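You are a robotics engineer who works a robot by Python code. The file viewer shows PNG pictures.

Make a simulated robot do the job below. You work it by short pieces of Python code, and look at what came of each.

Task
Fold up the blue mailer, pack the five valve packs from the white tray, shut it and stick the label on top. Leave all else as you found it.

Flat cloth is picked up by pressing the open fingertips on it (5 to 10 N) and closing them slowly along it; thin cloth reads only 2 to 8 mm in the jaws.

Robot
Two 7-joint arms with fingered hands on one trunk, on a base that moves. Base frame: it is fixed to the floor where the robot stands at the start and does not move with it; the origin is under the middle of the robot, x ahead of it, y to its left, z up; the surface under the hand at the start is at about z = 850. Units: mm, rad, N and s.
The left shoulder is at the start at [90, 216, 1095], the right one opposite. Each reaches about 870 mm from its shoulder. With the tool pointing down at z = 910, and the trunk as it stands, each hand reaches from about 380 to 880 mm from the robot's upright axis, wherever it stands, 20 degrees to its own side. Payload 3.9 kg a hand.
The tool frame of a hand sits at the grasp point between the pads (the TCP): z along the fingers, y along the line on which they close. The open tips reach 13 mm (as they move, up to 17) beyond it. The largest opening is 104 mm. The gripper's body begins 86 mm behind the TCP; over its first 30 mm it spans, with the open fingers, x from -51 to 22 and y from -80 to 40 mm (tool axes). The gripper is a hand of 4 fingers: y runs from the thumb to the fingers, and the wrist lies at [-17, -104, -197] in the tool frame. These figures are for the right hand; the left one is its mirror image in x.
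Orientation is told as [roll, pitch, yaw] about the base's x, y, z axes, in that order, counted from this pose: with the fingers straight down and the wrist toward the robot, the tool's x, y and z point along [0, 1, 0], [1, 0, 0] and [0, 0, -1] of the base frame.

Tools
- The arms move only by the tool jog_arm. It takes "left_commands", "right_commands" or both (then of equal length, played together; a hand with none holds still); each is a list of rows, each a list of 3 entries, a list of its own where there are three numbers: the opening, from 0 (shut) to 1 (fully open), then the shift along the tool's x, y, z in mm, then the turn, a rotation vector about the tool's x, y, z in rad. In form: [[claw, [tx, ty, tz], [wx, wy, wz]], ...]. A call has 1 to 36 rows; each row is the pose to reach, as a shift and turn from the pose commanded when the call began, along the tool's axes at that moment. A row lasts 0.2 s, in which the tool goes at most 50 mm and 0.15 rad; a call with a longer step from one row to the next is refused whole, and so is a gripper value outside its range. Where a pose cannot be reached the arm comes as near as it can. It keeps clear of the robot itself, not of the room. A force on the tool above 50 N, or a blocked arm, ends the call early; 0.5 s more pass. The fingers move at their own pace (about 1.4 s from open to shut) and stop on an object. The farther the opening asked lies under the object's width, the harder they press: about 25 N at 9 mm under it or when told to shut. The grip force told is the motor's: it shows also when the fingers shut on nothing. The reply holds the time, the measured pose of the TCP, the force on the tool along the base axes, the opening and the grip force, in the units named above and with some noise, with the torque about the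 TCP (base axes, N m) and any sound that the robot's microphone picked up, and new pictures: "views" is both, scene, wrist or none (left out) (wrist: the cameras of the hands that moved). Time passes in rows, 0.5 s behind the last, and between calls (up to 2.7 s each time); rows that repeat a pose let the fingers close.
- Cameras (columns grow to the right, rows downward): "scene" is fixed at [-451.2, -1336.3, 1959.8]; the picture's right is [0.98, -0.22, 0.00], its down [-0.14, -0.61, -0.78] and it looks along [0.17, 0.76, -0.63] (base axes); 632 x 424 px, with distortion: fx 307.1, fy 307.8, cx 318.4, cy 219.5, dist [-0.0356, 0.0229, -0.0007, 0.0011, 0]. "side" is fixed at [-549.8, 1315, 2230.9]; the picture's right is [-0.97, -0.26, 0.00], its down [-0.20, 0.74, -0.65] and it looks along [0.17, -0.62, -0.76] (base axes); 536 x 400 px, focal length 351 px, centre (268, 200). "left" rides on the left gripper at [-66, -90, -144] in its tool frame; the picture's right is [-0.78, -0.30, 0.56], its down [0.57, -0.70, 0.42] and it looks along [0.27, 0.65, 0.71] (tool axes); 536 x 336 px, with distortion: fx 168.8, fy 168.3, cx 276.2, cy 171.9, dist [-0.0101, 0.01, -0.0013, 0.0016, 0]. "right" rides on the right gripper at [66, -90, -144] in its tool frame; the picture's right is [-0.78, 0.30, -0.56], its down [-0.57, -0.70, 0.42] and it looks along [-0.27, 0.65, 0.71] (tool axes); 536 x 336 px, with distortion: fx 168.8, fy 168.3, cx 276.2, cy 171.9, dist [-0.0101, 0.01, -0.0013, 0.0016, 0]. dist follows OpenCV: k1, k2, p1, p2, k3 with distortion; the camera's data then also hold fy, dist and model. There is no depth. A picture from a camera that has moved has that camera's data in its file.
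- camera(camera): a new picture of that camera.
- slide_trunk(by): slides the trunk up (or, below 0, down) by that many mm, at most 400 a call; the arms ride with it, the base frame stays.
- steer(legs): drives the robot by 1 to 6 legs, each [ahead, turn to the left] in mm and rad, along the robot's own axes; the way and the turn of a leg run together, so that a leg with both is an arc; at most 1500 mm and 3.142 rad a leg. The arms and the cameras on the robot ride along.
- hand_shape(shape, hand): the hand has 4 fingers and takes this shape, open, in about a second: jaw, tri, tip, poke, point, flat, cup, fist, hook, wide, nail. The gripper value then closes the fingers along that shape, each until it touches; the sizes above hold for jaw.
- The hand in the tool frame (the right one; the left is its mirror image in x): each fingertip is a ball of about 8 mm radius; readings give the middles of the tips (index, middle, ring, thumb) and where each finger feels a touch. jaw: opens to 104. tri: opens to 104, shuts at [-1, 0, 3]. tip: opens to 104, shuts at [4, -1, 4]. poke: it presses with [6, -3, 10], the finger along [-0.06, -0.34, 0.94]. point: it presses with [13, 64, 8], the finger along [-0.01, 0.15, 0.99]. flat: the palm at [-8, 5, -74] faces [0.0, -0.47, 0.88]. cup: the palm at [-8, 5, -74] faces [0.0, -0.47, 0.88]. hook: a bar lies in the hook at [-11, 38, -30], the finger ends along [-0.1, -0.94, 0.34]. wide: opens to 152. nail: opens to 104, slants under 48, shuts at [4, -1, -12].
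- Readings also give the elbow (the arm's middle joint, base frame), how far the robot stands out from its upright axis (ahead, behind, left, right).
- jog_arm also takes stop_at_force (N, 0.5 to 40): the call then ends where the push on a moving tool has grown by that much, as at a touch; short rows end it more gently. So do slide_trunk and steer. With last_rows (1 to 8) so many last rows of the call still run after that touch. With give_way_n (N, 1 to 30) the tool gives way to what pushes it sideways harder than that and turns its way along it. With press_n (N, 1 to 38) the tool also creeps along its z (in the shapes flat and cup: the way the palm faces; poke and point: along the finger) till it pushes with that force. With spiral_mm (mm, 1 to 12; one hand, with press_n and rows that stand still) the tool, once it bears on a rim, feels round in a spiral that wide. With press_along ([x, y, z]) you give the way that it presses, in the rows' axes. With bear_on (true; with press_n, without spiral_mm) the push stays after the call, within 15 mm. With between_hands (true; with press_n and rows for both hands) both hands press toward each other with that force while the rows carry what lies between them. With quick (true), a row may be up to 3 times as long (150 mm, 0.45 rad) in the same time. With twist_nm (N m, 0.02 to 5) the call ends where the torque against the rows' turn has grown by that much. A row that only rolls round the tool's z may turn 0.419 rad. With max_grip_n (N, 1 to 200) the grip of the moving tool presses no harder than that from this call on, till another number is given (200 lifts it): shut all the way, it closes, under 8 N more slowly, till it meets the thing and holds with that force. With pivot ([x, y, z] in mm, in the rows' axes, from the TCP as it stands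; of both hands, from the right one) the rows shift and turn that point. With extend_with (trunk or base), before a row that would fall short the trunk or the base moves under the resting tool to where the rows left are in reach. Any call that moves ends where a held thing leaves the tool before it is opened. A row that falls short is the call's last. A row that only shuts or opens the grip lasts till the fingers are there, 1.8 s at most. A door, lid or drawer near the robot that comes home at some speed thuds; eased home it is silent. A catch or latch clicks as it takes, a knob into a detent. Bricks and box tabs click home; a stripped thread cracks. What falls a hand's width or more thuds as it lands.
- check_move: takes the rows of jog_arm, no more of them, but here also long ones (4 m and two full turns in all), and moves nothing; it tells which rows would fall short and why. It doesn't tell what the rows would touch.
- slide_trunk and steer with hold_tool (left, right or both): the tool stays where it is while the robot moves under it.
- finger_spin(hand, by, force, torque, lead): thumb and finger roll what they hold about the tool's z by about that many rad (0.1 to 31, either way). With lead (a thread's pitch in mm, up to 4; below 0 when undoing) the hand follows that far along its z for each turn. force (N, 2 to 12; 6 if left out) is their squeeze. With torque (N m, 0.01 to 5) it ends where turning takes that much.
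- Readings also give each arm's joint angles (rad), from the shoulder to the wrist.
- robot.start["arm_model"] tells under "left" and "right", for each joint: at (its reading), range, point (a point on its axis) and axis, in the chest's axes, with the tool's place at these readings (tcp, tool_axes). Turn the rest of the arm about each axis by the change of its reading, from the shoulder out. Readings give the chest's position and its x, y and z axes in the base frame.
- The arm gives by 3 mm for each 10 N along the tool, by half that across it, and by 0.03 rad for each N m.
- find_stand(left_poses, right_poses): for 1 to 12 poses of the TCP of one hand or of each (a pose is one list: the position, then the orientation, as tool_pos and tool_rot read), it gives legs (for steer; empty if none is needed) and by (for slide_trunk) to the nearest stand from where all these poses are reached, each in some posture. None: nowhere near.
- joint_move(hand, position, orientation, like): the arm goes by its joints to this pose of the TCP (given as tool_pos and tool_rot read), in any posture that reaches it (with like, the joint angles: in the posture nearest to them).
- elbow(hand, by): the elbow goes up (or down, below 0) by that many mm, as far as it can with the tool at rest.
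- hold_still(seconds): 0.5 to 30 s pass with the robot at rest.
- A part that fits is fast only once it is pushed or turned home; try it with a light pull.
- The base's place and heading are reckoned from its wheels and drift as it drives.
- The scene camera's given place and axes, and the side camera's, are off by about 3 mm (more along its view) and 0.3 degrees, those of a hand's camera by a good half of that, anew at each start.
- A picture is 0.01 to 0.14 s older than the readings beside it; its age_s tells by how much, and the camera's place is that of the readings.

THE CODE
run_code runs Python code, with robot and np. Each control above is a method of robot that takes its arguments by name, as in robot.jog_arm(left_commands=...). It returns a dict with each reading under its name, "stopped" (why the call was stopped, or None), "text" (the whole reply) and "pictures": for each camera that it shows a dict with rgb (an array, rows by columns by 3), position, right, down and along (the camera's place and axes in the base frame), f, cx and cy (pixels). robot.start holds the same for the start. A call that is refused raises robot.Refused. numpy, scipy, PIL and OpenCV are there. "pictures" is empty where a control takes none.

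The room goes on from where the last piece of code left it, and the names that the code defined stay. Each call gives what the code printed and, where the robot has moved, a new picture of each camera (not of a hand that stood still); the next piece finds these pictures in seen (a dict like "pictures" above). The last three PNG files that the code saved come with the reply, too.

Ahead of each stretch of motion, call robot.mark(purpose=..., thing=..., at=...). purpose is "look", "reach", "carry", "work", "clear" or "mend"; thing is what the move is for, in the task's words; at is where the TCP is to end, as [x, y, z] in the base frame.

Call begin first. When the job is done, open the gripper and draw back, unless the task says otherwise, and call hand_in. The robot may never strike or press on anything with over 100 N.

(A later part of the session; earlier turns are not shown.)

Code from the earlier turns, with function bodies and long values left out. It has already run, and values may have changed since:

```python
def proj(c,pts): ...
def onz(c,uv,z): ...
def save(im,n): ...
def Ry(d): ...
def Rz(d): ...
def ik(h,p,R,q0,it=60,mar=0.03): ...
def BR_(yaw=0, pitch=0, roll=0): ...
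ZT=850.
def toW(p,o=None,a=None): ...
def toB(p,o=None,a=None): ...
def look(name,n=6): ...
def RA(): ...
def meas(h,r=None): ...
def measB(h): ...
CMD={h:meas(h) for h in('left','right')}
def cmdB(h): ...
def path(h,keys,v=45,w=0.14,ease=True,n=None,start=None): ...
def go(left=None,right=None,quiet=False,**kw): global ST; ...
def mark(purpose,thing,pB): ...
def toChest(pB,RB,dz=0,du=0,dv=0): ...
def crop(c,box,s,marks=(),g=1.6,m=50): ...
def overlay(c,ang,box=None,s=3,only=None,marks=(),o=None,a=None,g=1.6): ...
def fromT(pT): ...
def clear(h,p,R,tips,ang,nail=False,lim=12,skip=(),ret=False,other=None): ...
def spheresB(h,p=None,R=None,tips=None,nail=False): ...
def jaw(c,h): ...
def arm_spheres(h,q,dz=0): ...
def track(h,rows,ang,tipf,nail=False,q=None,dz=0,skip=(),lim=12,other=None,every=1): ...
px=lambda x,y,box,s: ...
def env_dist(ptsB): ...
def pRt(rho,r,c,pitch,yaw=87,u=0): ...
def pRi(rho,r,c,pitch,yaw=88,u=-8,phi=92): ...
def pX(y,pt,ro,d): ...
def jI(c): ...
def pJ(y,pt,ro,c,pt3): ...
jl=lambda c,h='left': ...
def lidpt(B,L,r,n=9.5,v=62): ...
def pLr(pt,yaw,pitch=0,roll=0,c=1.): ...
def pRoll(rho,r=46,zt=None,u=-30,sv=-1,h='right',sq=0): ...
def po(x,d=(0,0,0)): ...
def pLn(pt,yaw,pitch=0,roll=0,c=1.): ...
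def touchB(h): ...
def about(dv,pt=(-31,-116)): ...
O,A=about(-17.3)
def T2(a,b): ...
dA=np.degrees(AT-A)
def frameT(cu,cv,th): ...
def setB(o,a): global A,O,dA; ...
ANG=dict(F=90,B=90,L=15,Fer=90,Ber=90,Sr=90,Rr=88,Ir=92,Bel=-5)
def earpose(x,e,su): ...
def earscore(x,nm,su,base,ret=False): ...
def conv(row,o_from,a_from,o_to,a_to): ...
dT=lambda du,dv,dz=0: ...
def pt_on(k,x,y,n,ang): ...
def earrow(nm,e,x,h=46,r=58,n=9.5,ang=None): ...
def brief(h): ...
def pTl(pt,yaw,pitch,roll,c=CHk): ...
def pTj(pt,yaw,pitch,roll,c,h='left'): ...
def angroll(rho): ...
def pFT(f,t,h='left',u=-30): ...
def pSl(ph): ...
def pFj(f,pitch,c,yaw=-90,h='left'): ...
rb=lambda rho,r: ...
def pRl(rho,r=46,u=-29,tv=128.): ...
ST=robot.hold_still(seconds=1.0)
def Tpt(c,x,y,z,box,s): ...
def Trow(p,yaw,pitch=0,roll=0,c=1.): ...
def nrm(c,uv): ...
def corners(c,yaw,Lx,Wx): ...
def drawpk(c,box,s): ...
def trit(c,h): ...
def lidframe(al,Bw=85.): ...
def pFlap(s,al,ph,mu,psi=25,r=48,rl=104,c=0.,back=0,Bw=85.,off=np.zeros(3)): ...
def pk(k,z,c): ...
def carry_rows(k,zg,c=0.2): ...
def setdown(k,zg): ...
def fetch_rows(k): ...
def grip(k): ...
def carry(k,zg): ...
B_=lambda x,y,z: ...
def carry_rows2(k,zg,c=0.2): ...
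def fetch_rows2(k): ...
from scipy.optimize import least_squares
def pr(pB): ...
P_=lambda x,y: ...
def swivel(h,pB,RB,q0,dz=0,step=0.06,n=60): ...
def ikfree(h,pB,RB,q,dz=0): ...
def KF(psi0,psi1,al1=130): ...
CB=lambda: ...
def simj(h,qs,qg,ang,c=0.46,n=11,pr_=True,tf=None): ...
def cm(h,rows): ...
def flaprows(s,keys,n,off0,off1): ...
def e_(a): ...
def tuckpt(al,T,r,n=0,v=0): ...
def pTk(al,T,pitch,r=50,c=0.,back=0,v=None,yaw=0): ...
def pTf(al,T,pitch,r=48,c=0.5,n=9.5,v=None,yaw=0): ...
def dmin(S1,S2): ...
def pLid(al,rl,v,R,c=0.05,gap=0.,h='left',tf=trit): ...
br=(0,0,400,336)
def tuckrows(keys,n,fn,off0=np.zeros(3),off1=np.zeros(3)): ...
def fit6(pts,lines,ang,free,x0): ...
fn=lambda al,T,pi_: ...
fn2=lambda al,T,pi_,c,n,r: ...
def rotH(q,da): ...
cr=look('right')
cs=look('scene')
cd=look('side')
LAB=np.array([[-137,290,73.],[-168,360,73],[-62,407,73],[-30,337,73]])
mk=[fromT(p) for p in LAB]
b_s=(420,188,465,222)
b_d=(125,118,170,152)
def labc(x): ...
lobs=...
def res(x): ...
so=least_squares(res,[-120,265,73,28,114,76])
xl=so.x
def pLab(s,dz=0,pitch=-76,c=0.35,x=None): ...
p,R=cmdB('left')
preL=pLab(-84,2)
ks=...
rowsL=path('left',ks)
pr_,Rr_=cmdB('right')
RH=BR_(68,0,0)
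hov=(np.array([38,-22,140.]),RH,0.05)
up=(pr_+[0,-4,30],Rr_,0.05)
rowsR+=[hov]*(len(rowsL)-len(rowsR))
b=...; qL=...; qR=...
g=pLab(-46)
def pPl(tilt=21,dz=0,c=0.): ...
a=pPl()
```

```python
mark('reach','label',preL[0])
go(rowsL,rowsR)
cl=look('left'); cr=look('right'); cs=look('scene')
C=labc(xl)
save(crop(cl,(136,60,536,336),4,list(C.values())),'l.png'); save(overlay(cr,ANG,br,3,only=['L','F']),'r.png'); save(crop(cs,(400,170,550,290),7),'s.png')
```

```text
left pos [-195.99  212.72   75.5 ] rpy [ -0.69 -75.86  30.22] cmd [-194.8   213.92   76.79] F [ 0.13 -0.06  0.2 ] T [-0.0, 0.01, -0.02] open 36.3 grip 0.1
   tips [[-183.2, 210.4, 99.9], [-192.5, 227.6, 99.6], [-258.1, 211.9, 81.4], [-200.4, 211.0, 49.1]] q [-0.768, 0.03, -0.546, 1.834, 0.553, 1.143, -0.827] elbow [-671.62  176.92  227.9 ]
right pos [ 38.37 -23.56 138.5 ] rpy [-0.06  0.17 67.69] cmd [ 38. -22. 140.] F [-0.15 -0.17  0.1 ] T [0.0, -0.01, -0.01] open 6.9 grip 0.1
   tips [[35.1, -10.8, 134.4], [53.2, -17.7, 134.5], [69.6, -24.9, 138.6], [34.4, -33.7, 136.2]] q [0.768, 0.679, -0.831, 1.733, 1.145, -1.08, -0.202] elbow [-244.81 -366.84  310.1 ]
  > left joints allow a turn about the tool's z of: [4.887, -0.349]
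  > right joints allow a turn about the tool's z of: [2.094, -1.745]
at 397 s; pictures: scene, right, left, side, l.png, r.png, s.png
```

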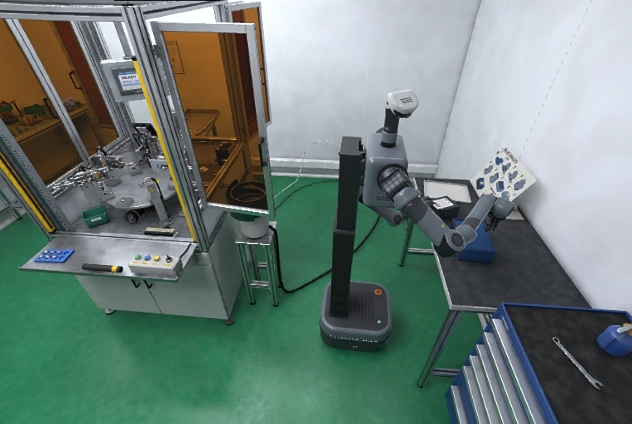

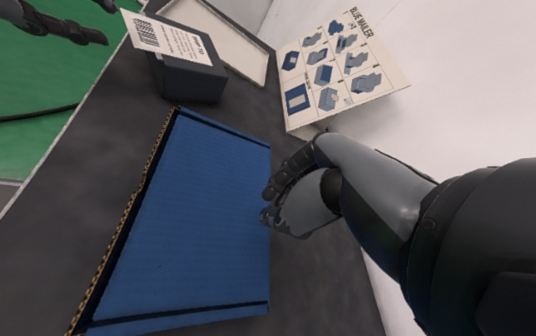

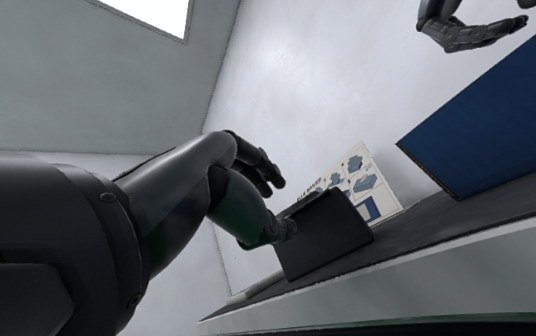

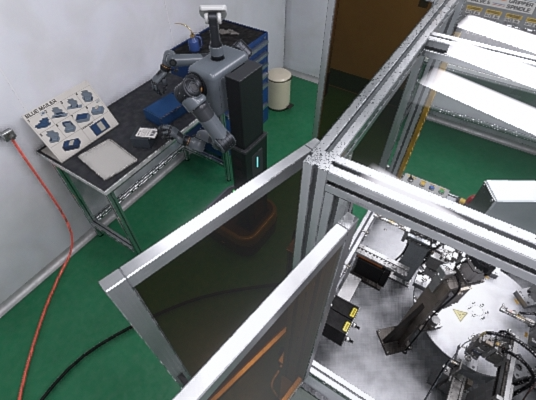

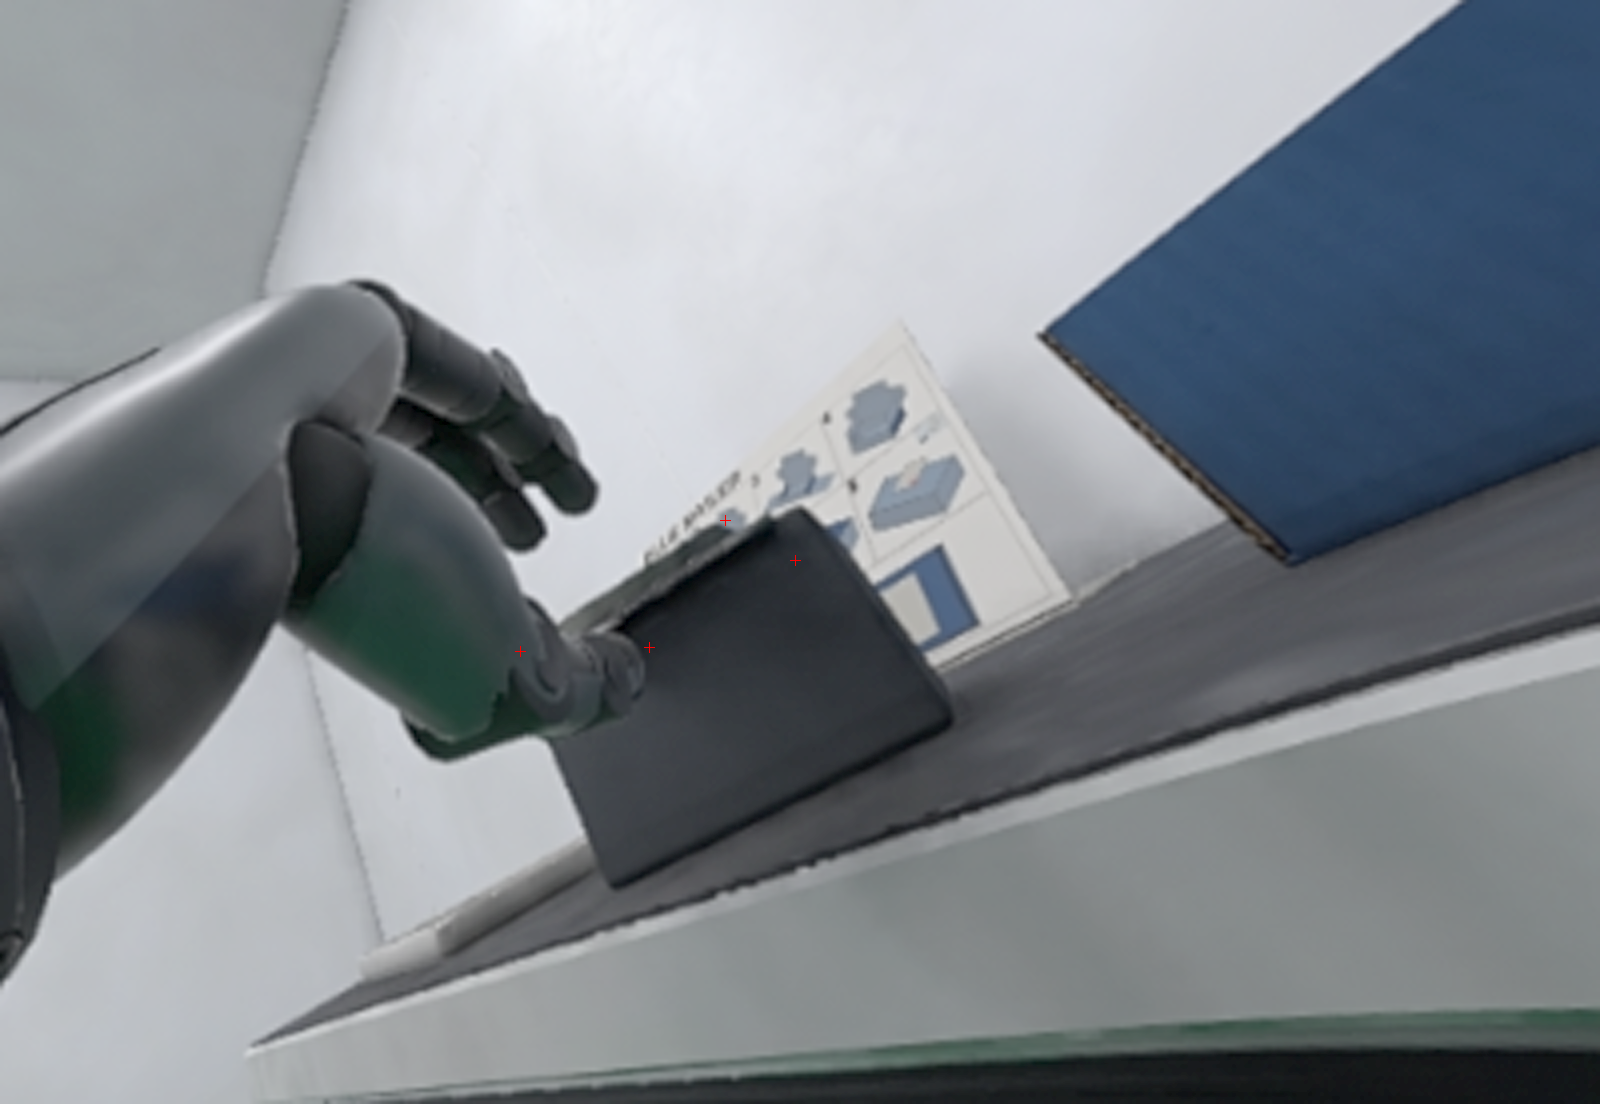

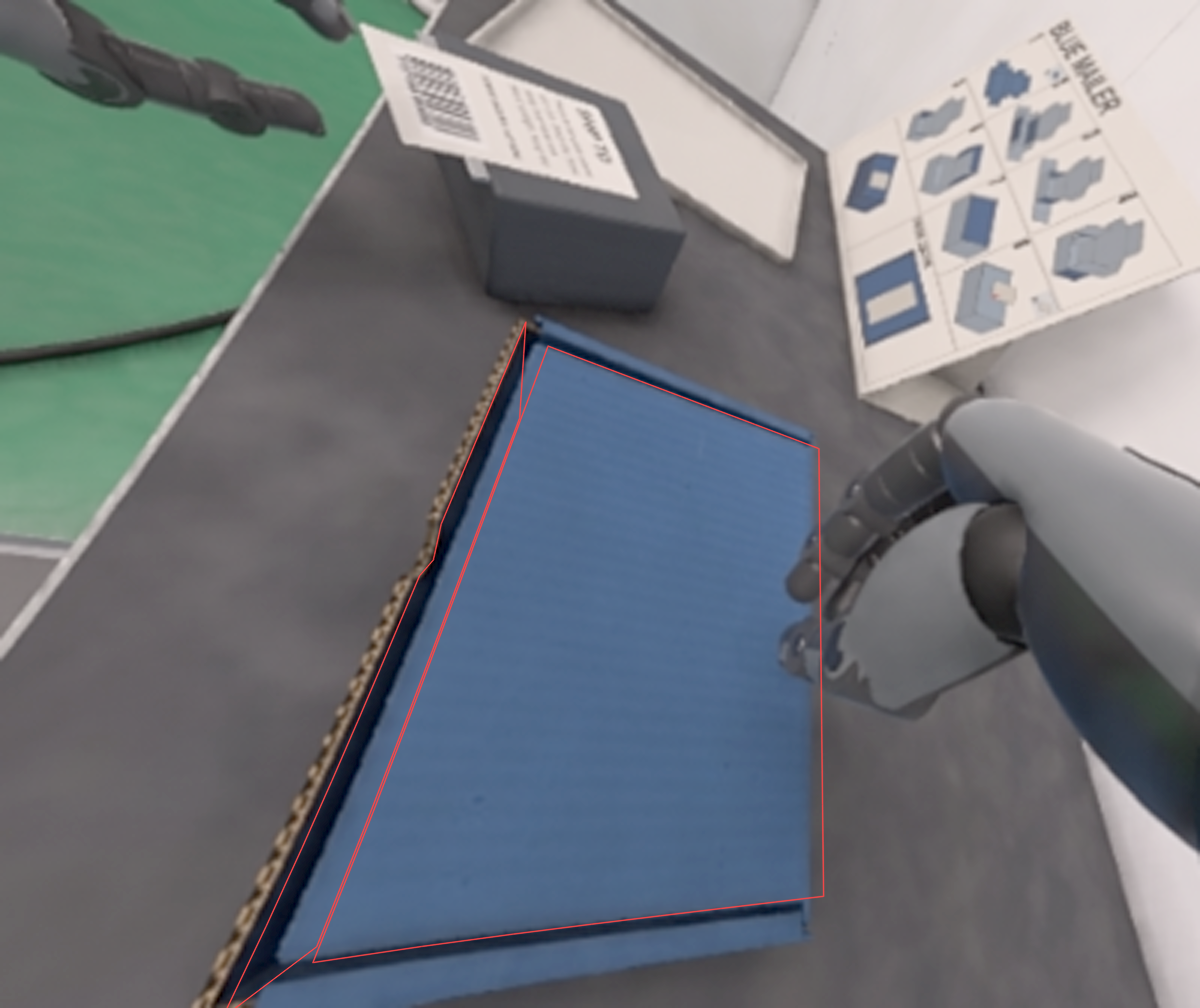

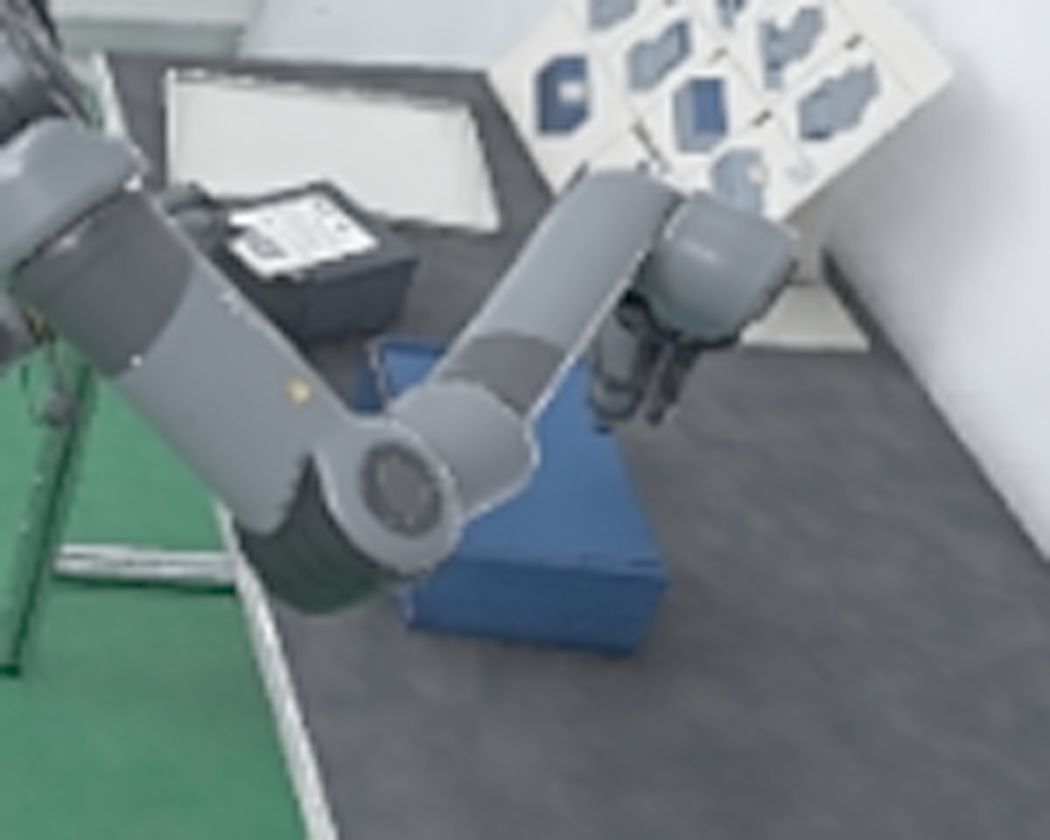

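```python
b_l=(136,60,536,336)
lobs=[(cr,'FL',px(360,23,br,3),1),(cr,'FR',px(403,143,br,3),1),(cr,'BR',px(638,198,br,3),1),(cr,'BL',px(598,106,br,3),1),(cl,'FR',px(732,527,b_l,4),1)]+lobs[:2]+[(c,k,q,0.4) for c,k,q,w in lobs[2:]]
so=least_squares(res,xl); print(so.x.round(1),so.fun.round(1)); xl=so.x
LABW={k:toW(v) for k,v in labc(xl).items()}
# lid outline
for nm,q in dict(lidFL=(531,345),lidFR=(277,962),lidBR=(805,901),lidBL=(815,449),wallFL=(521,320),sideFL=(538,316),sideBL=(813,432),sideBR=(808,937)).items():
    print(nm,toB(onz(cr,[px(*q,br,3)],ZT+(76.5 if 'lidF' in nm else 78.5)))[0].round(1))
save(crop(cl,(250,160,370,250),12,list(labc(xl).values())),'l.png')
```

```text
[-120.6  258.2   74.2   29.9  114.7   80.4] [-0.3  0.5  1.5  2.   0.9  1.6 -0.4  1.  -1.8 -1.8 -0.7 -0.1 -1.1 -0.3 -0.2  0.2  0.1  0.2 -0.2 -0.3  0.2  0.  -0.1 -0.3 -0.4  0.1  0.1 -0.2  0.2  1.5]
lidFL [-76.6 105.4  76.5]
lidFR [ -77.  -109.3   76.5]
lidBR [  70.1 -111.4   78.5]
lidBL [ 75.8 107.6  78.5]
wallFL [-83.4 115.6  78.5]
sideFL [-78.  122.1  78.5]
sideBL [ 74.4 120.1  78.5]
sideBR [  71.4 -122.3   78.5]
at 397 s; pictures: l.png
```

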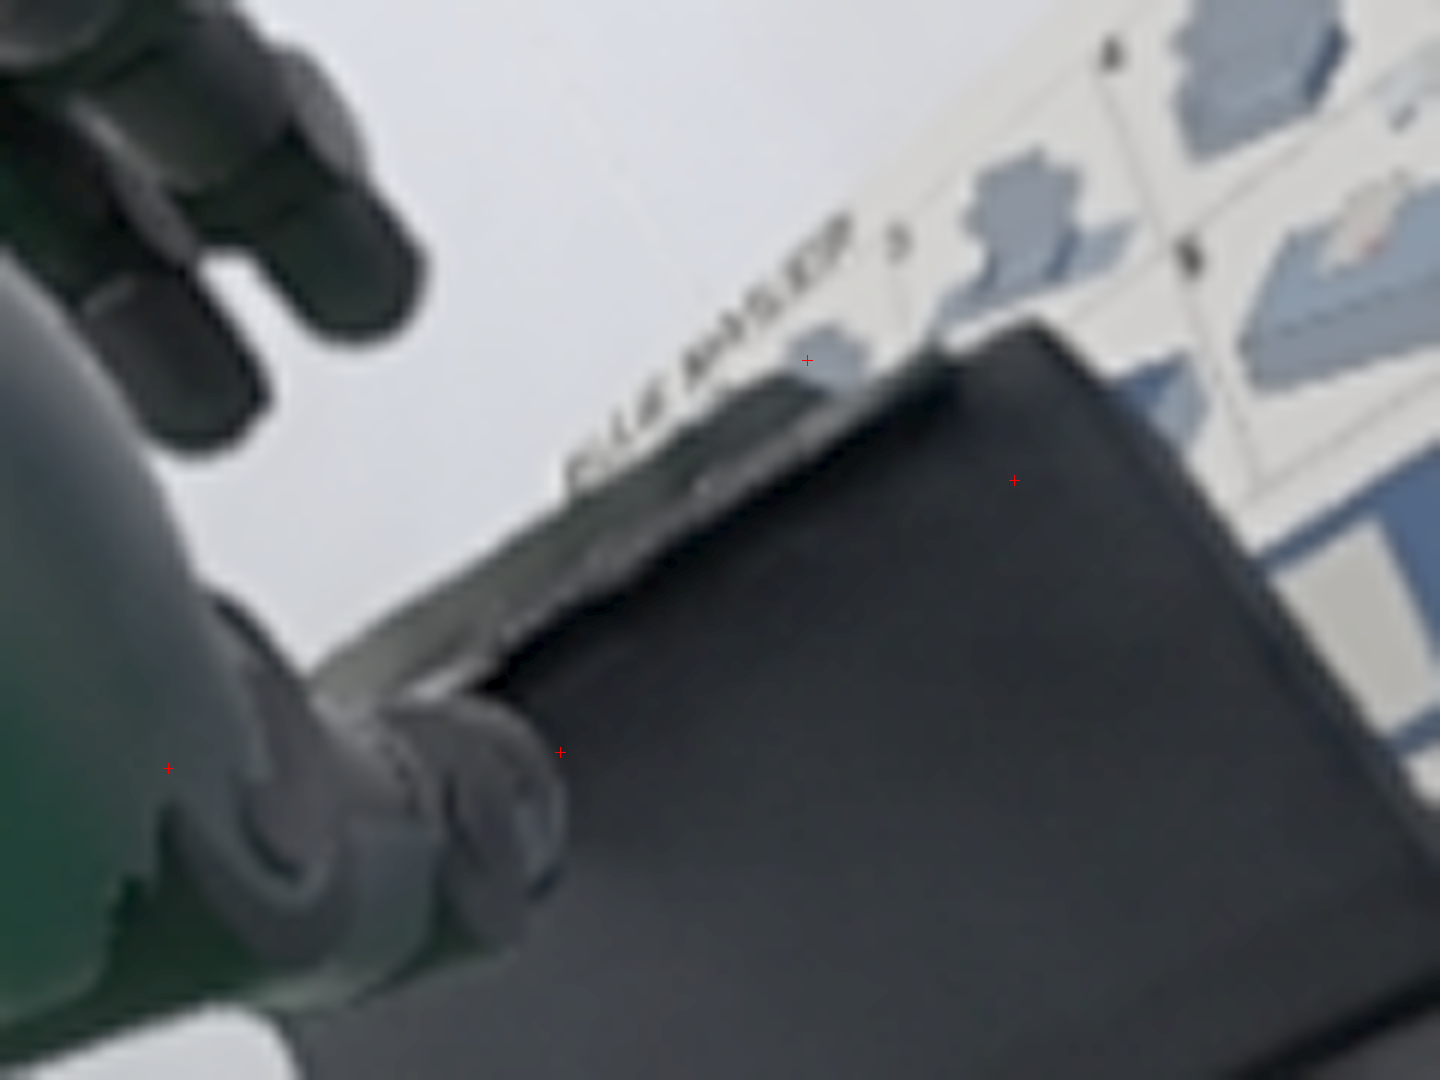

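```python
xl=np.array([-120,257.7,73.2,29.8,114.7,77])
g=pLab(-46,1.0,pitch=-78,c=0.25)
rows=path('left',[g],n=3)+[(g[0],g[1],0.)]
mark('reach','label',g[0])
go(rows,None,quiet=True,max_grip_n=14)
brief('left'); print(measB('left')[0],g[0],ST['left_opening'],ST['left_finger_force'],np.round(RA().T@np.array(ST['left_torque']),2))
cl=look('left'); cr=look('right')
save(crop(cl,(230,130,380,260),8),'l.png'); save(crop(cr,(80,0,240,110),8,list(labc(xl).values())),'r.png')
```

```text
left tip [-153.   230.4   79.5] th [-160.2  233.8   67.6] touch [[-152.4, 229.5, 74.7], [-162.0, 246.1, 75.0], None, [-159.7, 233.9, 74.4]] F [1.3 1.  2.4] []
[-160.4   233.44   74.4 ] [-162.89  233.14   74.93] 0.0 13.6 [ 0.02 -0.09 -0.05]
at 399 s; pictures: scene, left, side, l.png, r.png
```

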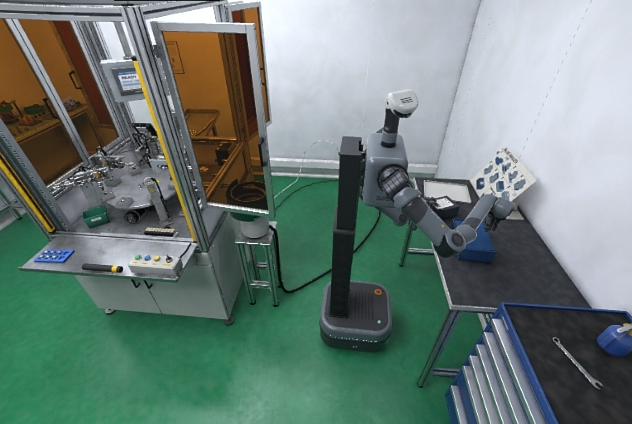

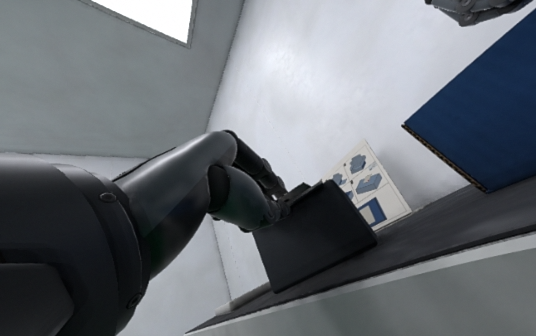

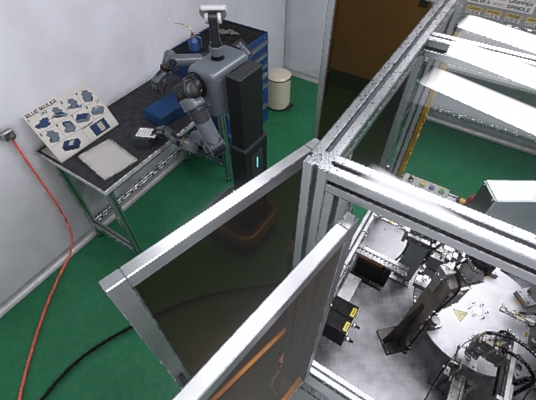

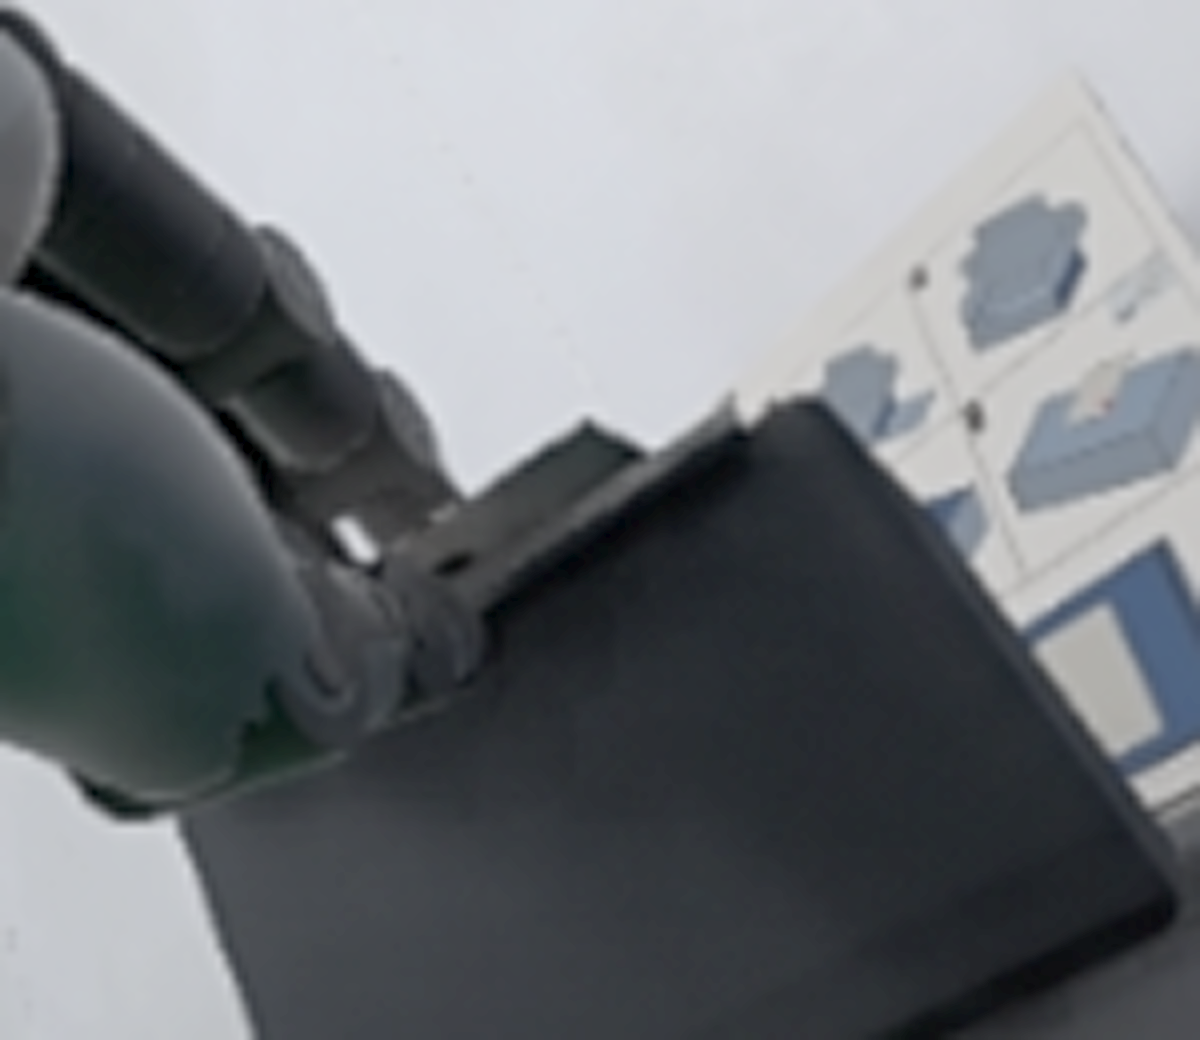

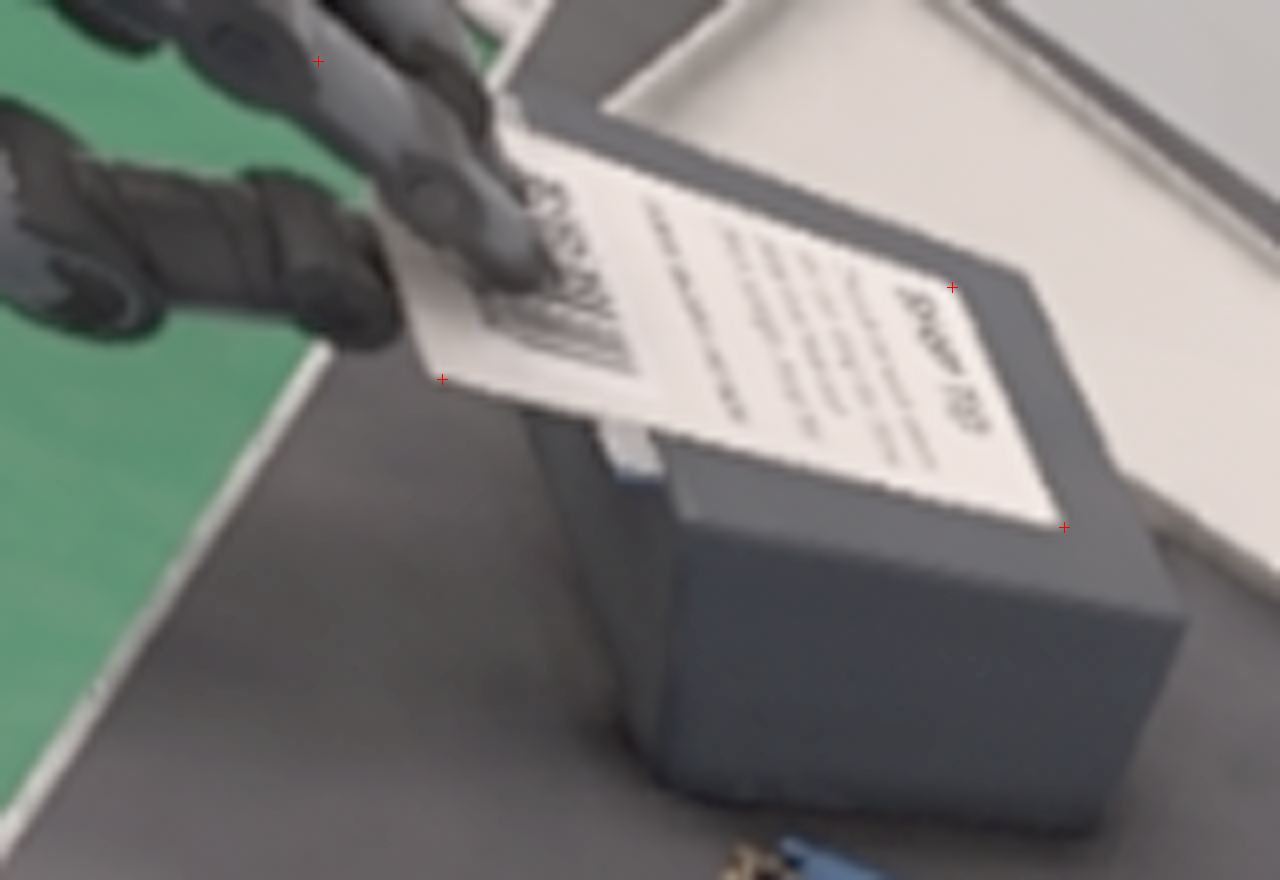

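```python
pm0,Rm0=measB('left'); LT={k:Rm0.T@(v-pm0) for k,v in labc(xl).items()}; print({k:v.round(1) for k,v in LT.items()})
p,R=cmdB('left'); e=Rz(xl[3])@np.array([1.,0,0])
rows=[(p-4*e+[0,0,6],R,0.),(p-9*e+[0,0,16],R,0.),(p-14*e+[0,0,32],R,0.)]
mark('work','label',rows[-1][0])
go(rows,None,quiet=True,stop_at_force=9)
brief('left'); print(measB('left')[0],ST['left_opening'],ST['left_finger_force'],np.round(RA().T@np.array(ST['left_torque']),2))
cl=look('left'); cr=look('right'); pm,Rm=measB('left'); mk=[pm+Rm@v for v in LT.values()]
save(crop(cl,(200,100,400,280),6,mk),'l.png'); save(crop(cr,(80,0,240,110),8,mk),'r.png')
```

```text
{'FR': array([-37.5,  -3.3,  -9.9]), 'FL': array([39.5, -3.3, -9.7]), 'BL': array([ 39.2,  20.4, 102.6]), 'BR': array([-37.8,  20.4, 102.4])}
left tip [-164.1  222.8  110.4] th [-172.5  226.3   98.2] touch [[-166.4, 220.8, 106.2], [-175.8, 236.3, 104.7], None, [-171.8, 226.2, 105.0]] F [0.4 1.  1.4] []
[-172.71  225.93  105.  ] 0.0 14.0 [ 0.02  0.01 -0.01]
at 401 s; pictures: scene, left, side, l.png, r.png
```

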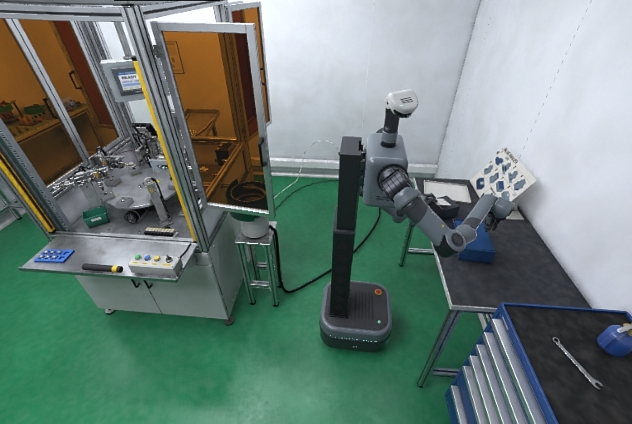

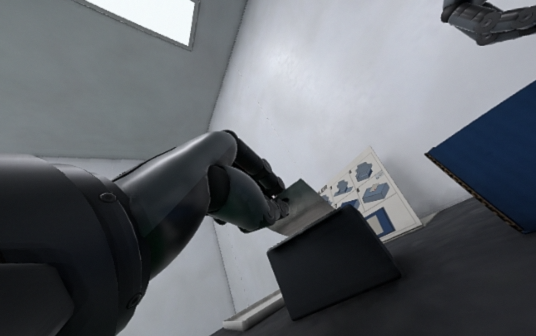

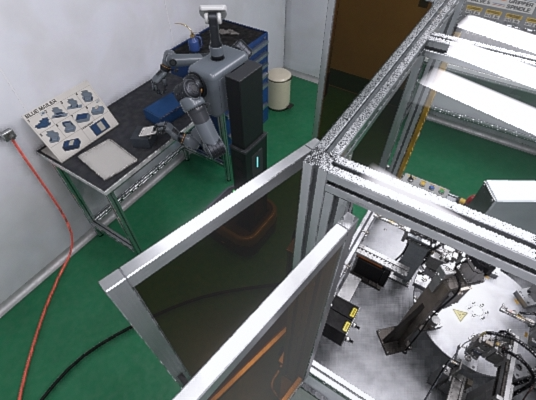

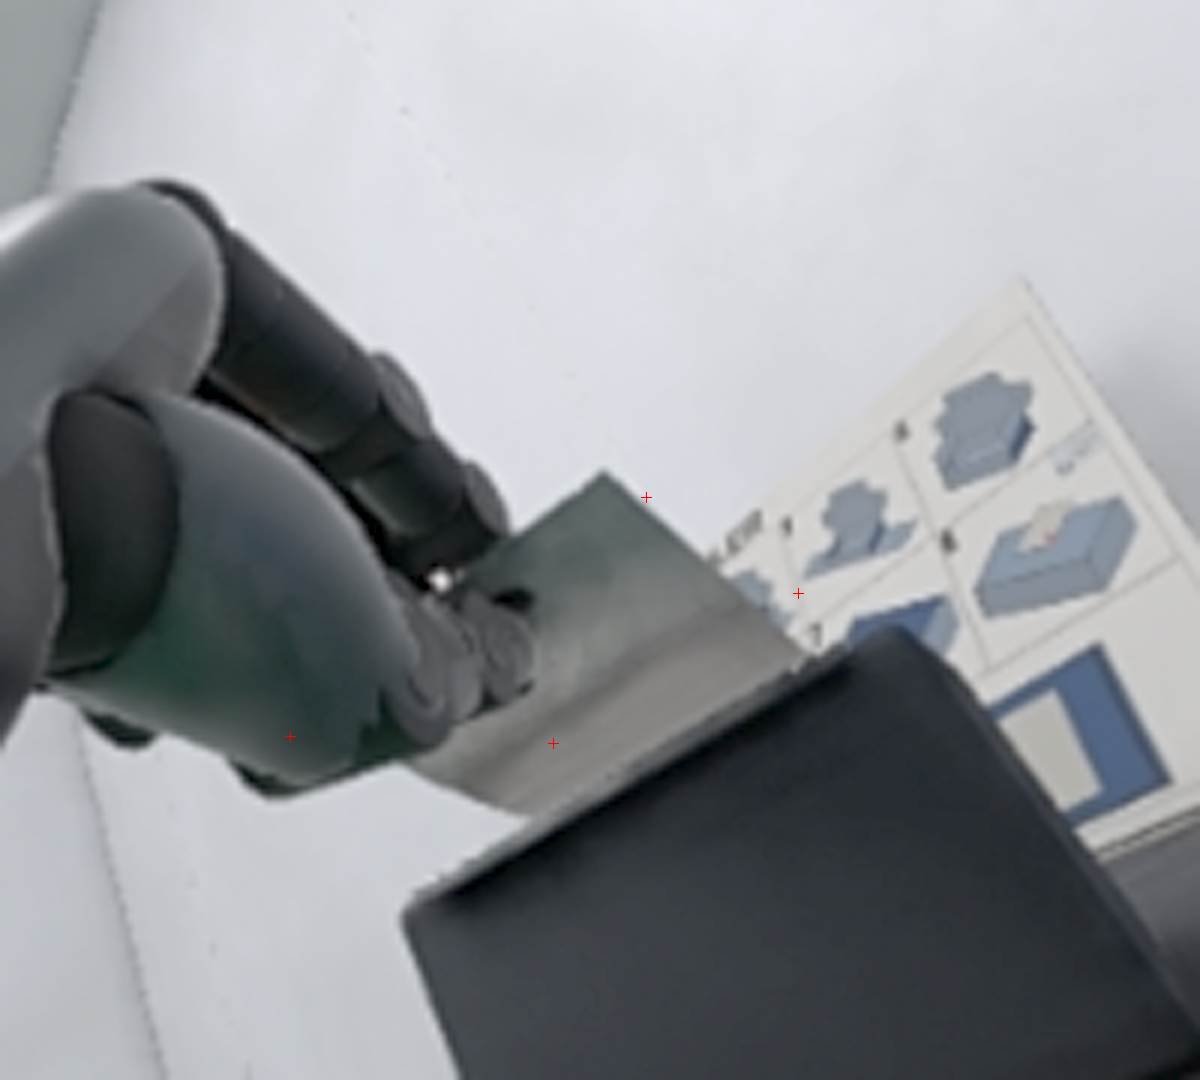

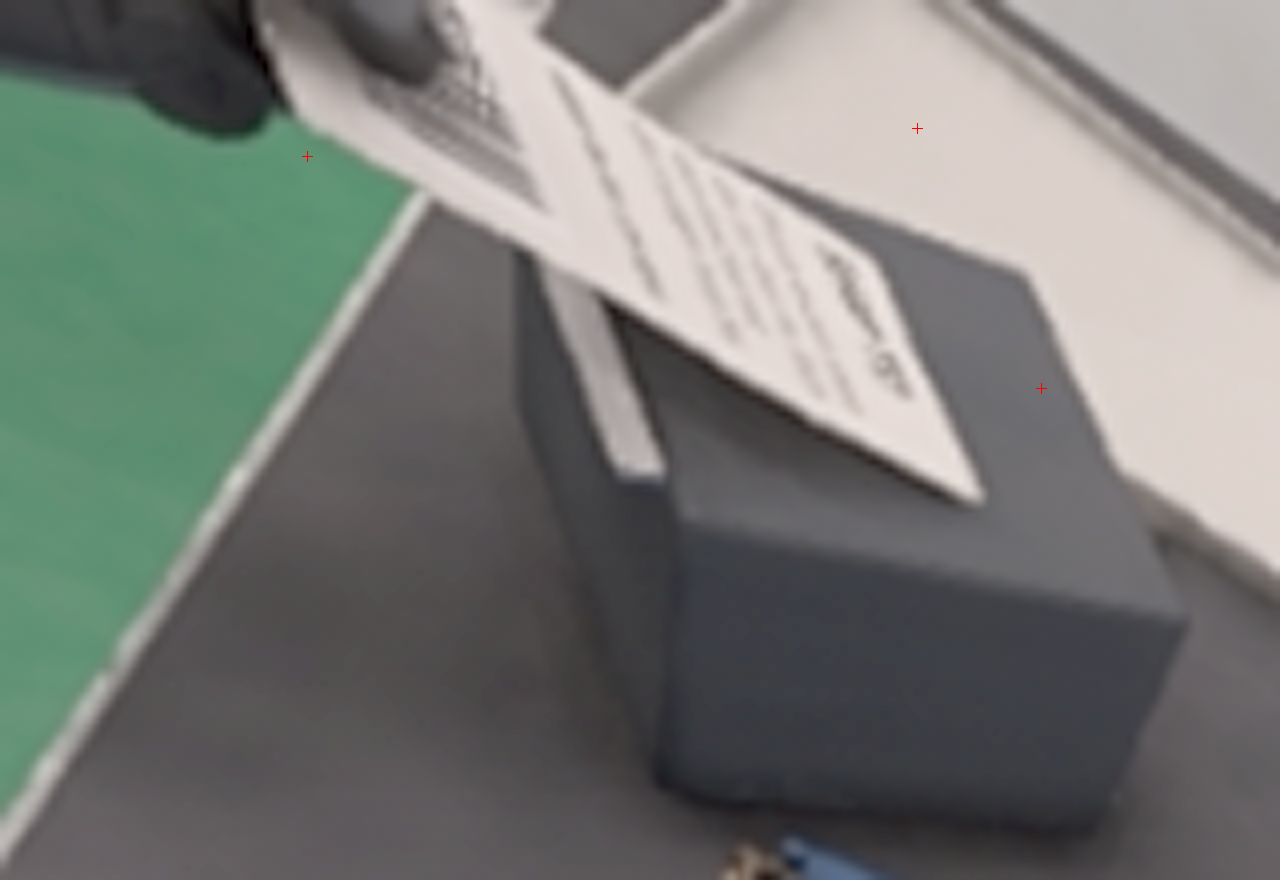

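```python
setB(toW(np.array([-2.3,-1.2,0]))[:2],A-np.radians(0.5))
p,R=cmdB('left')
RPl=BR_(0,-76,0); prePl=(np.array([-88,-20,150.]),RPl,0.)
ks=[(p+[0,-14,38],BR_(27,-78,0),0.),(np.array([-140,90,165.]),BR_(14,-77,0),0.),prePl]
rows=path('left',ks,v=42); print(len(rows))
SR=np.vstack([spheresB('right'),arm_spheres('right',np.array(ST['right_joint angles']))])
track('left',rows,ANG,trit,other=SR,lim=40,every=2)
print(cm('left',rows))
mark('carry','label',prePl[0])
go(rows,None,quiet=True)
brief('left'); print(measB('left')[0],ST['left_opening'],ST['left_finger_force'],ST['left_joint angles'])
cl=look('left'); cr=look('right'); cs=look('scene'); cd=look('side')
save(crop(cl,(200,100,400,280),6),'l.png'); save(crop(cr,(60,0,360,280),4),'r.png'); save(np.hstack([crop(cs,(445,205,510,270),12),crop(cd,(135,70,200,135),12)]),'s.png')
```

```text
8
0 [-175.  221.  127.] q [-0.7  0.2 -0.6  2.   0.8  1.1 -1. ]   | 
2 [-161.  152.  161.] q [-0.7  0.2 -0.7  2.1  0.7  1.  -1.1]   | 
4 [-134.   73.  165.] q [-0.6  0.2 -0.8  2.1  0.7  0.9 -1.1]   | 
6 [-98.  -2. 155.] q [-0.4  0.1 -0.9  1.9  0.7  0.8 -1.1]   | 
7 [-88. -20. 150.] q [-0.4  0.1 -0.9  1.9  0.7  0.8 -1.1]   | 
every row is in reach
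left tip [-80.4 -26.9 152.5] th [-86.2 -19.7 140.5] touch [[-83.1, -28.5, 147.1], [-82.7, -8.2, 146.6], None, [-84.5, -19.4, 146.7]] F [-0.3 -0.   0. ] []
[-86.4  -19.92 147.3 ] 0.0 14.1 [-0.288, 0.182, -0.946, 1.895, 0.939, 0.895, -1.236]
at 403 s; pictures: scene, left, side, l.png, r.png, s.png
```

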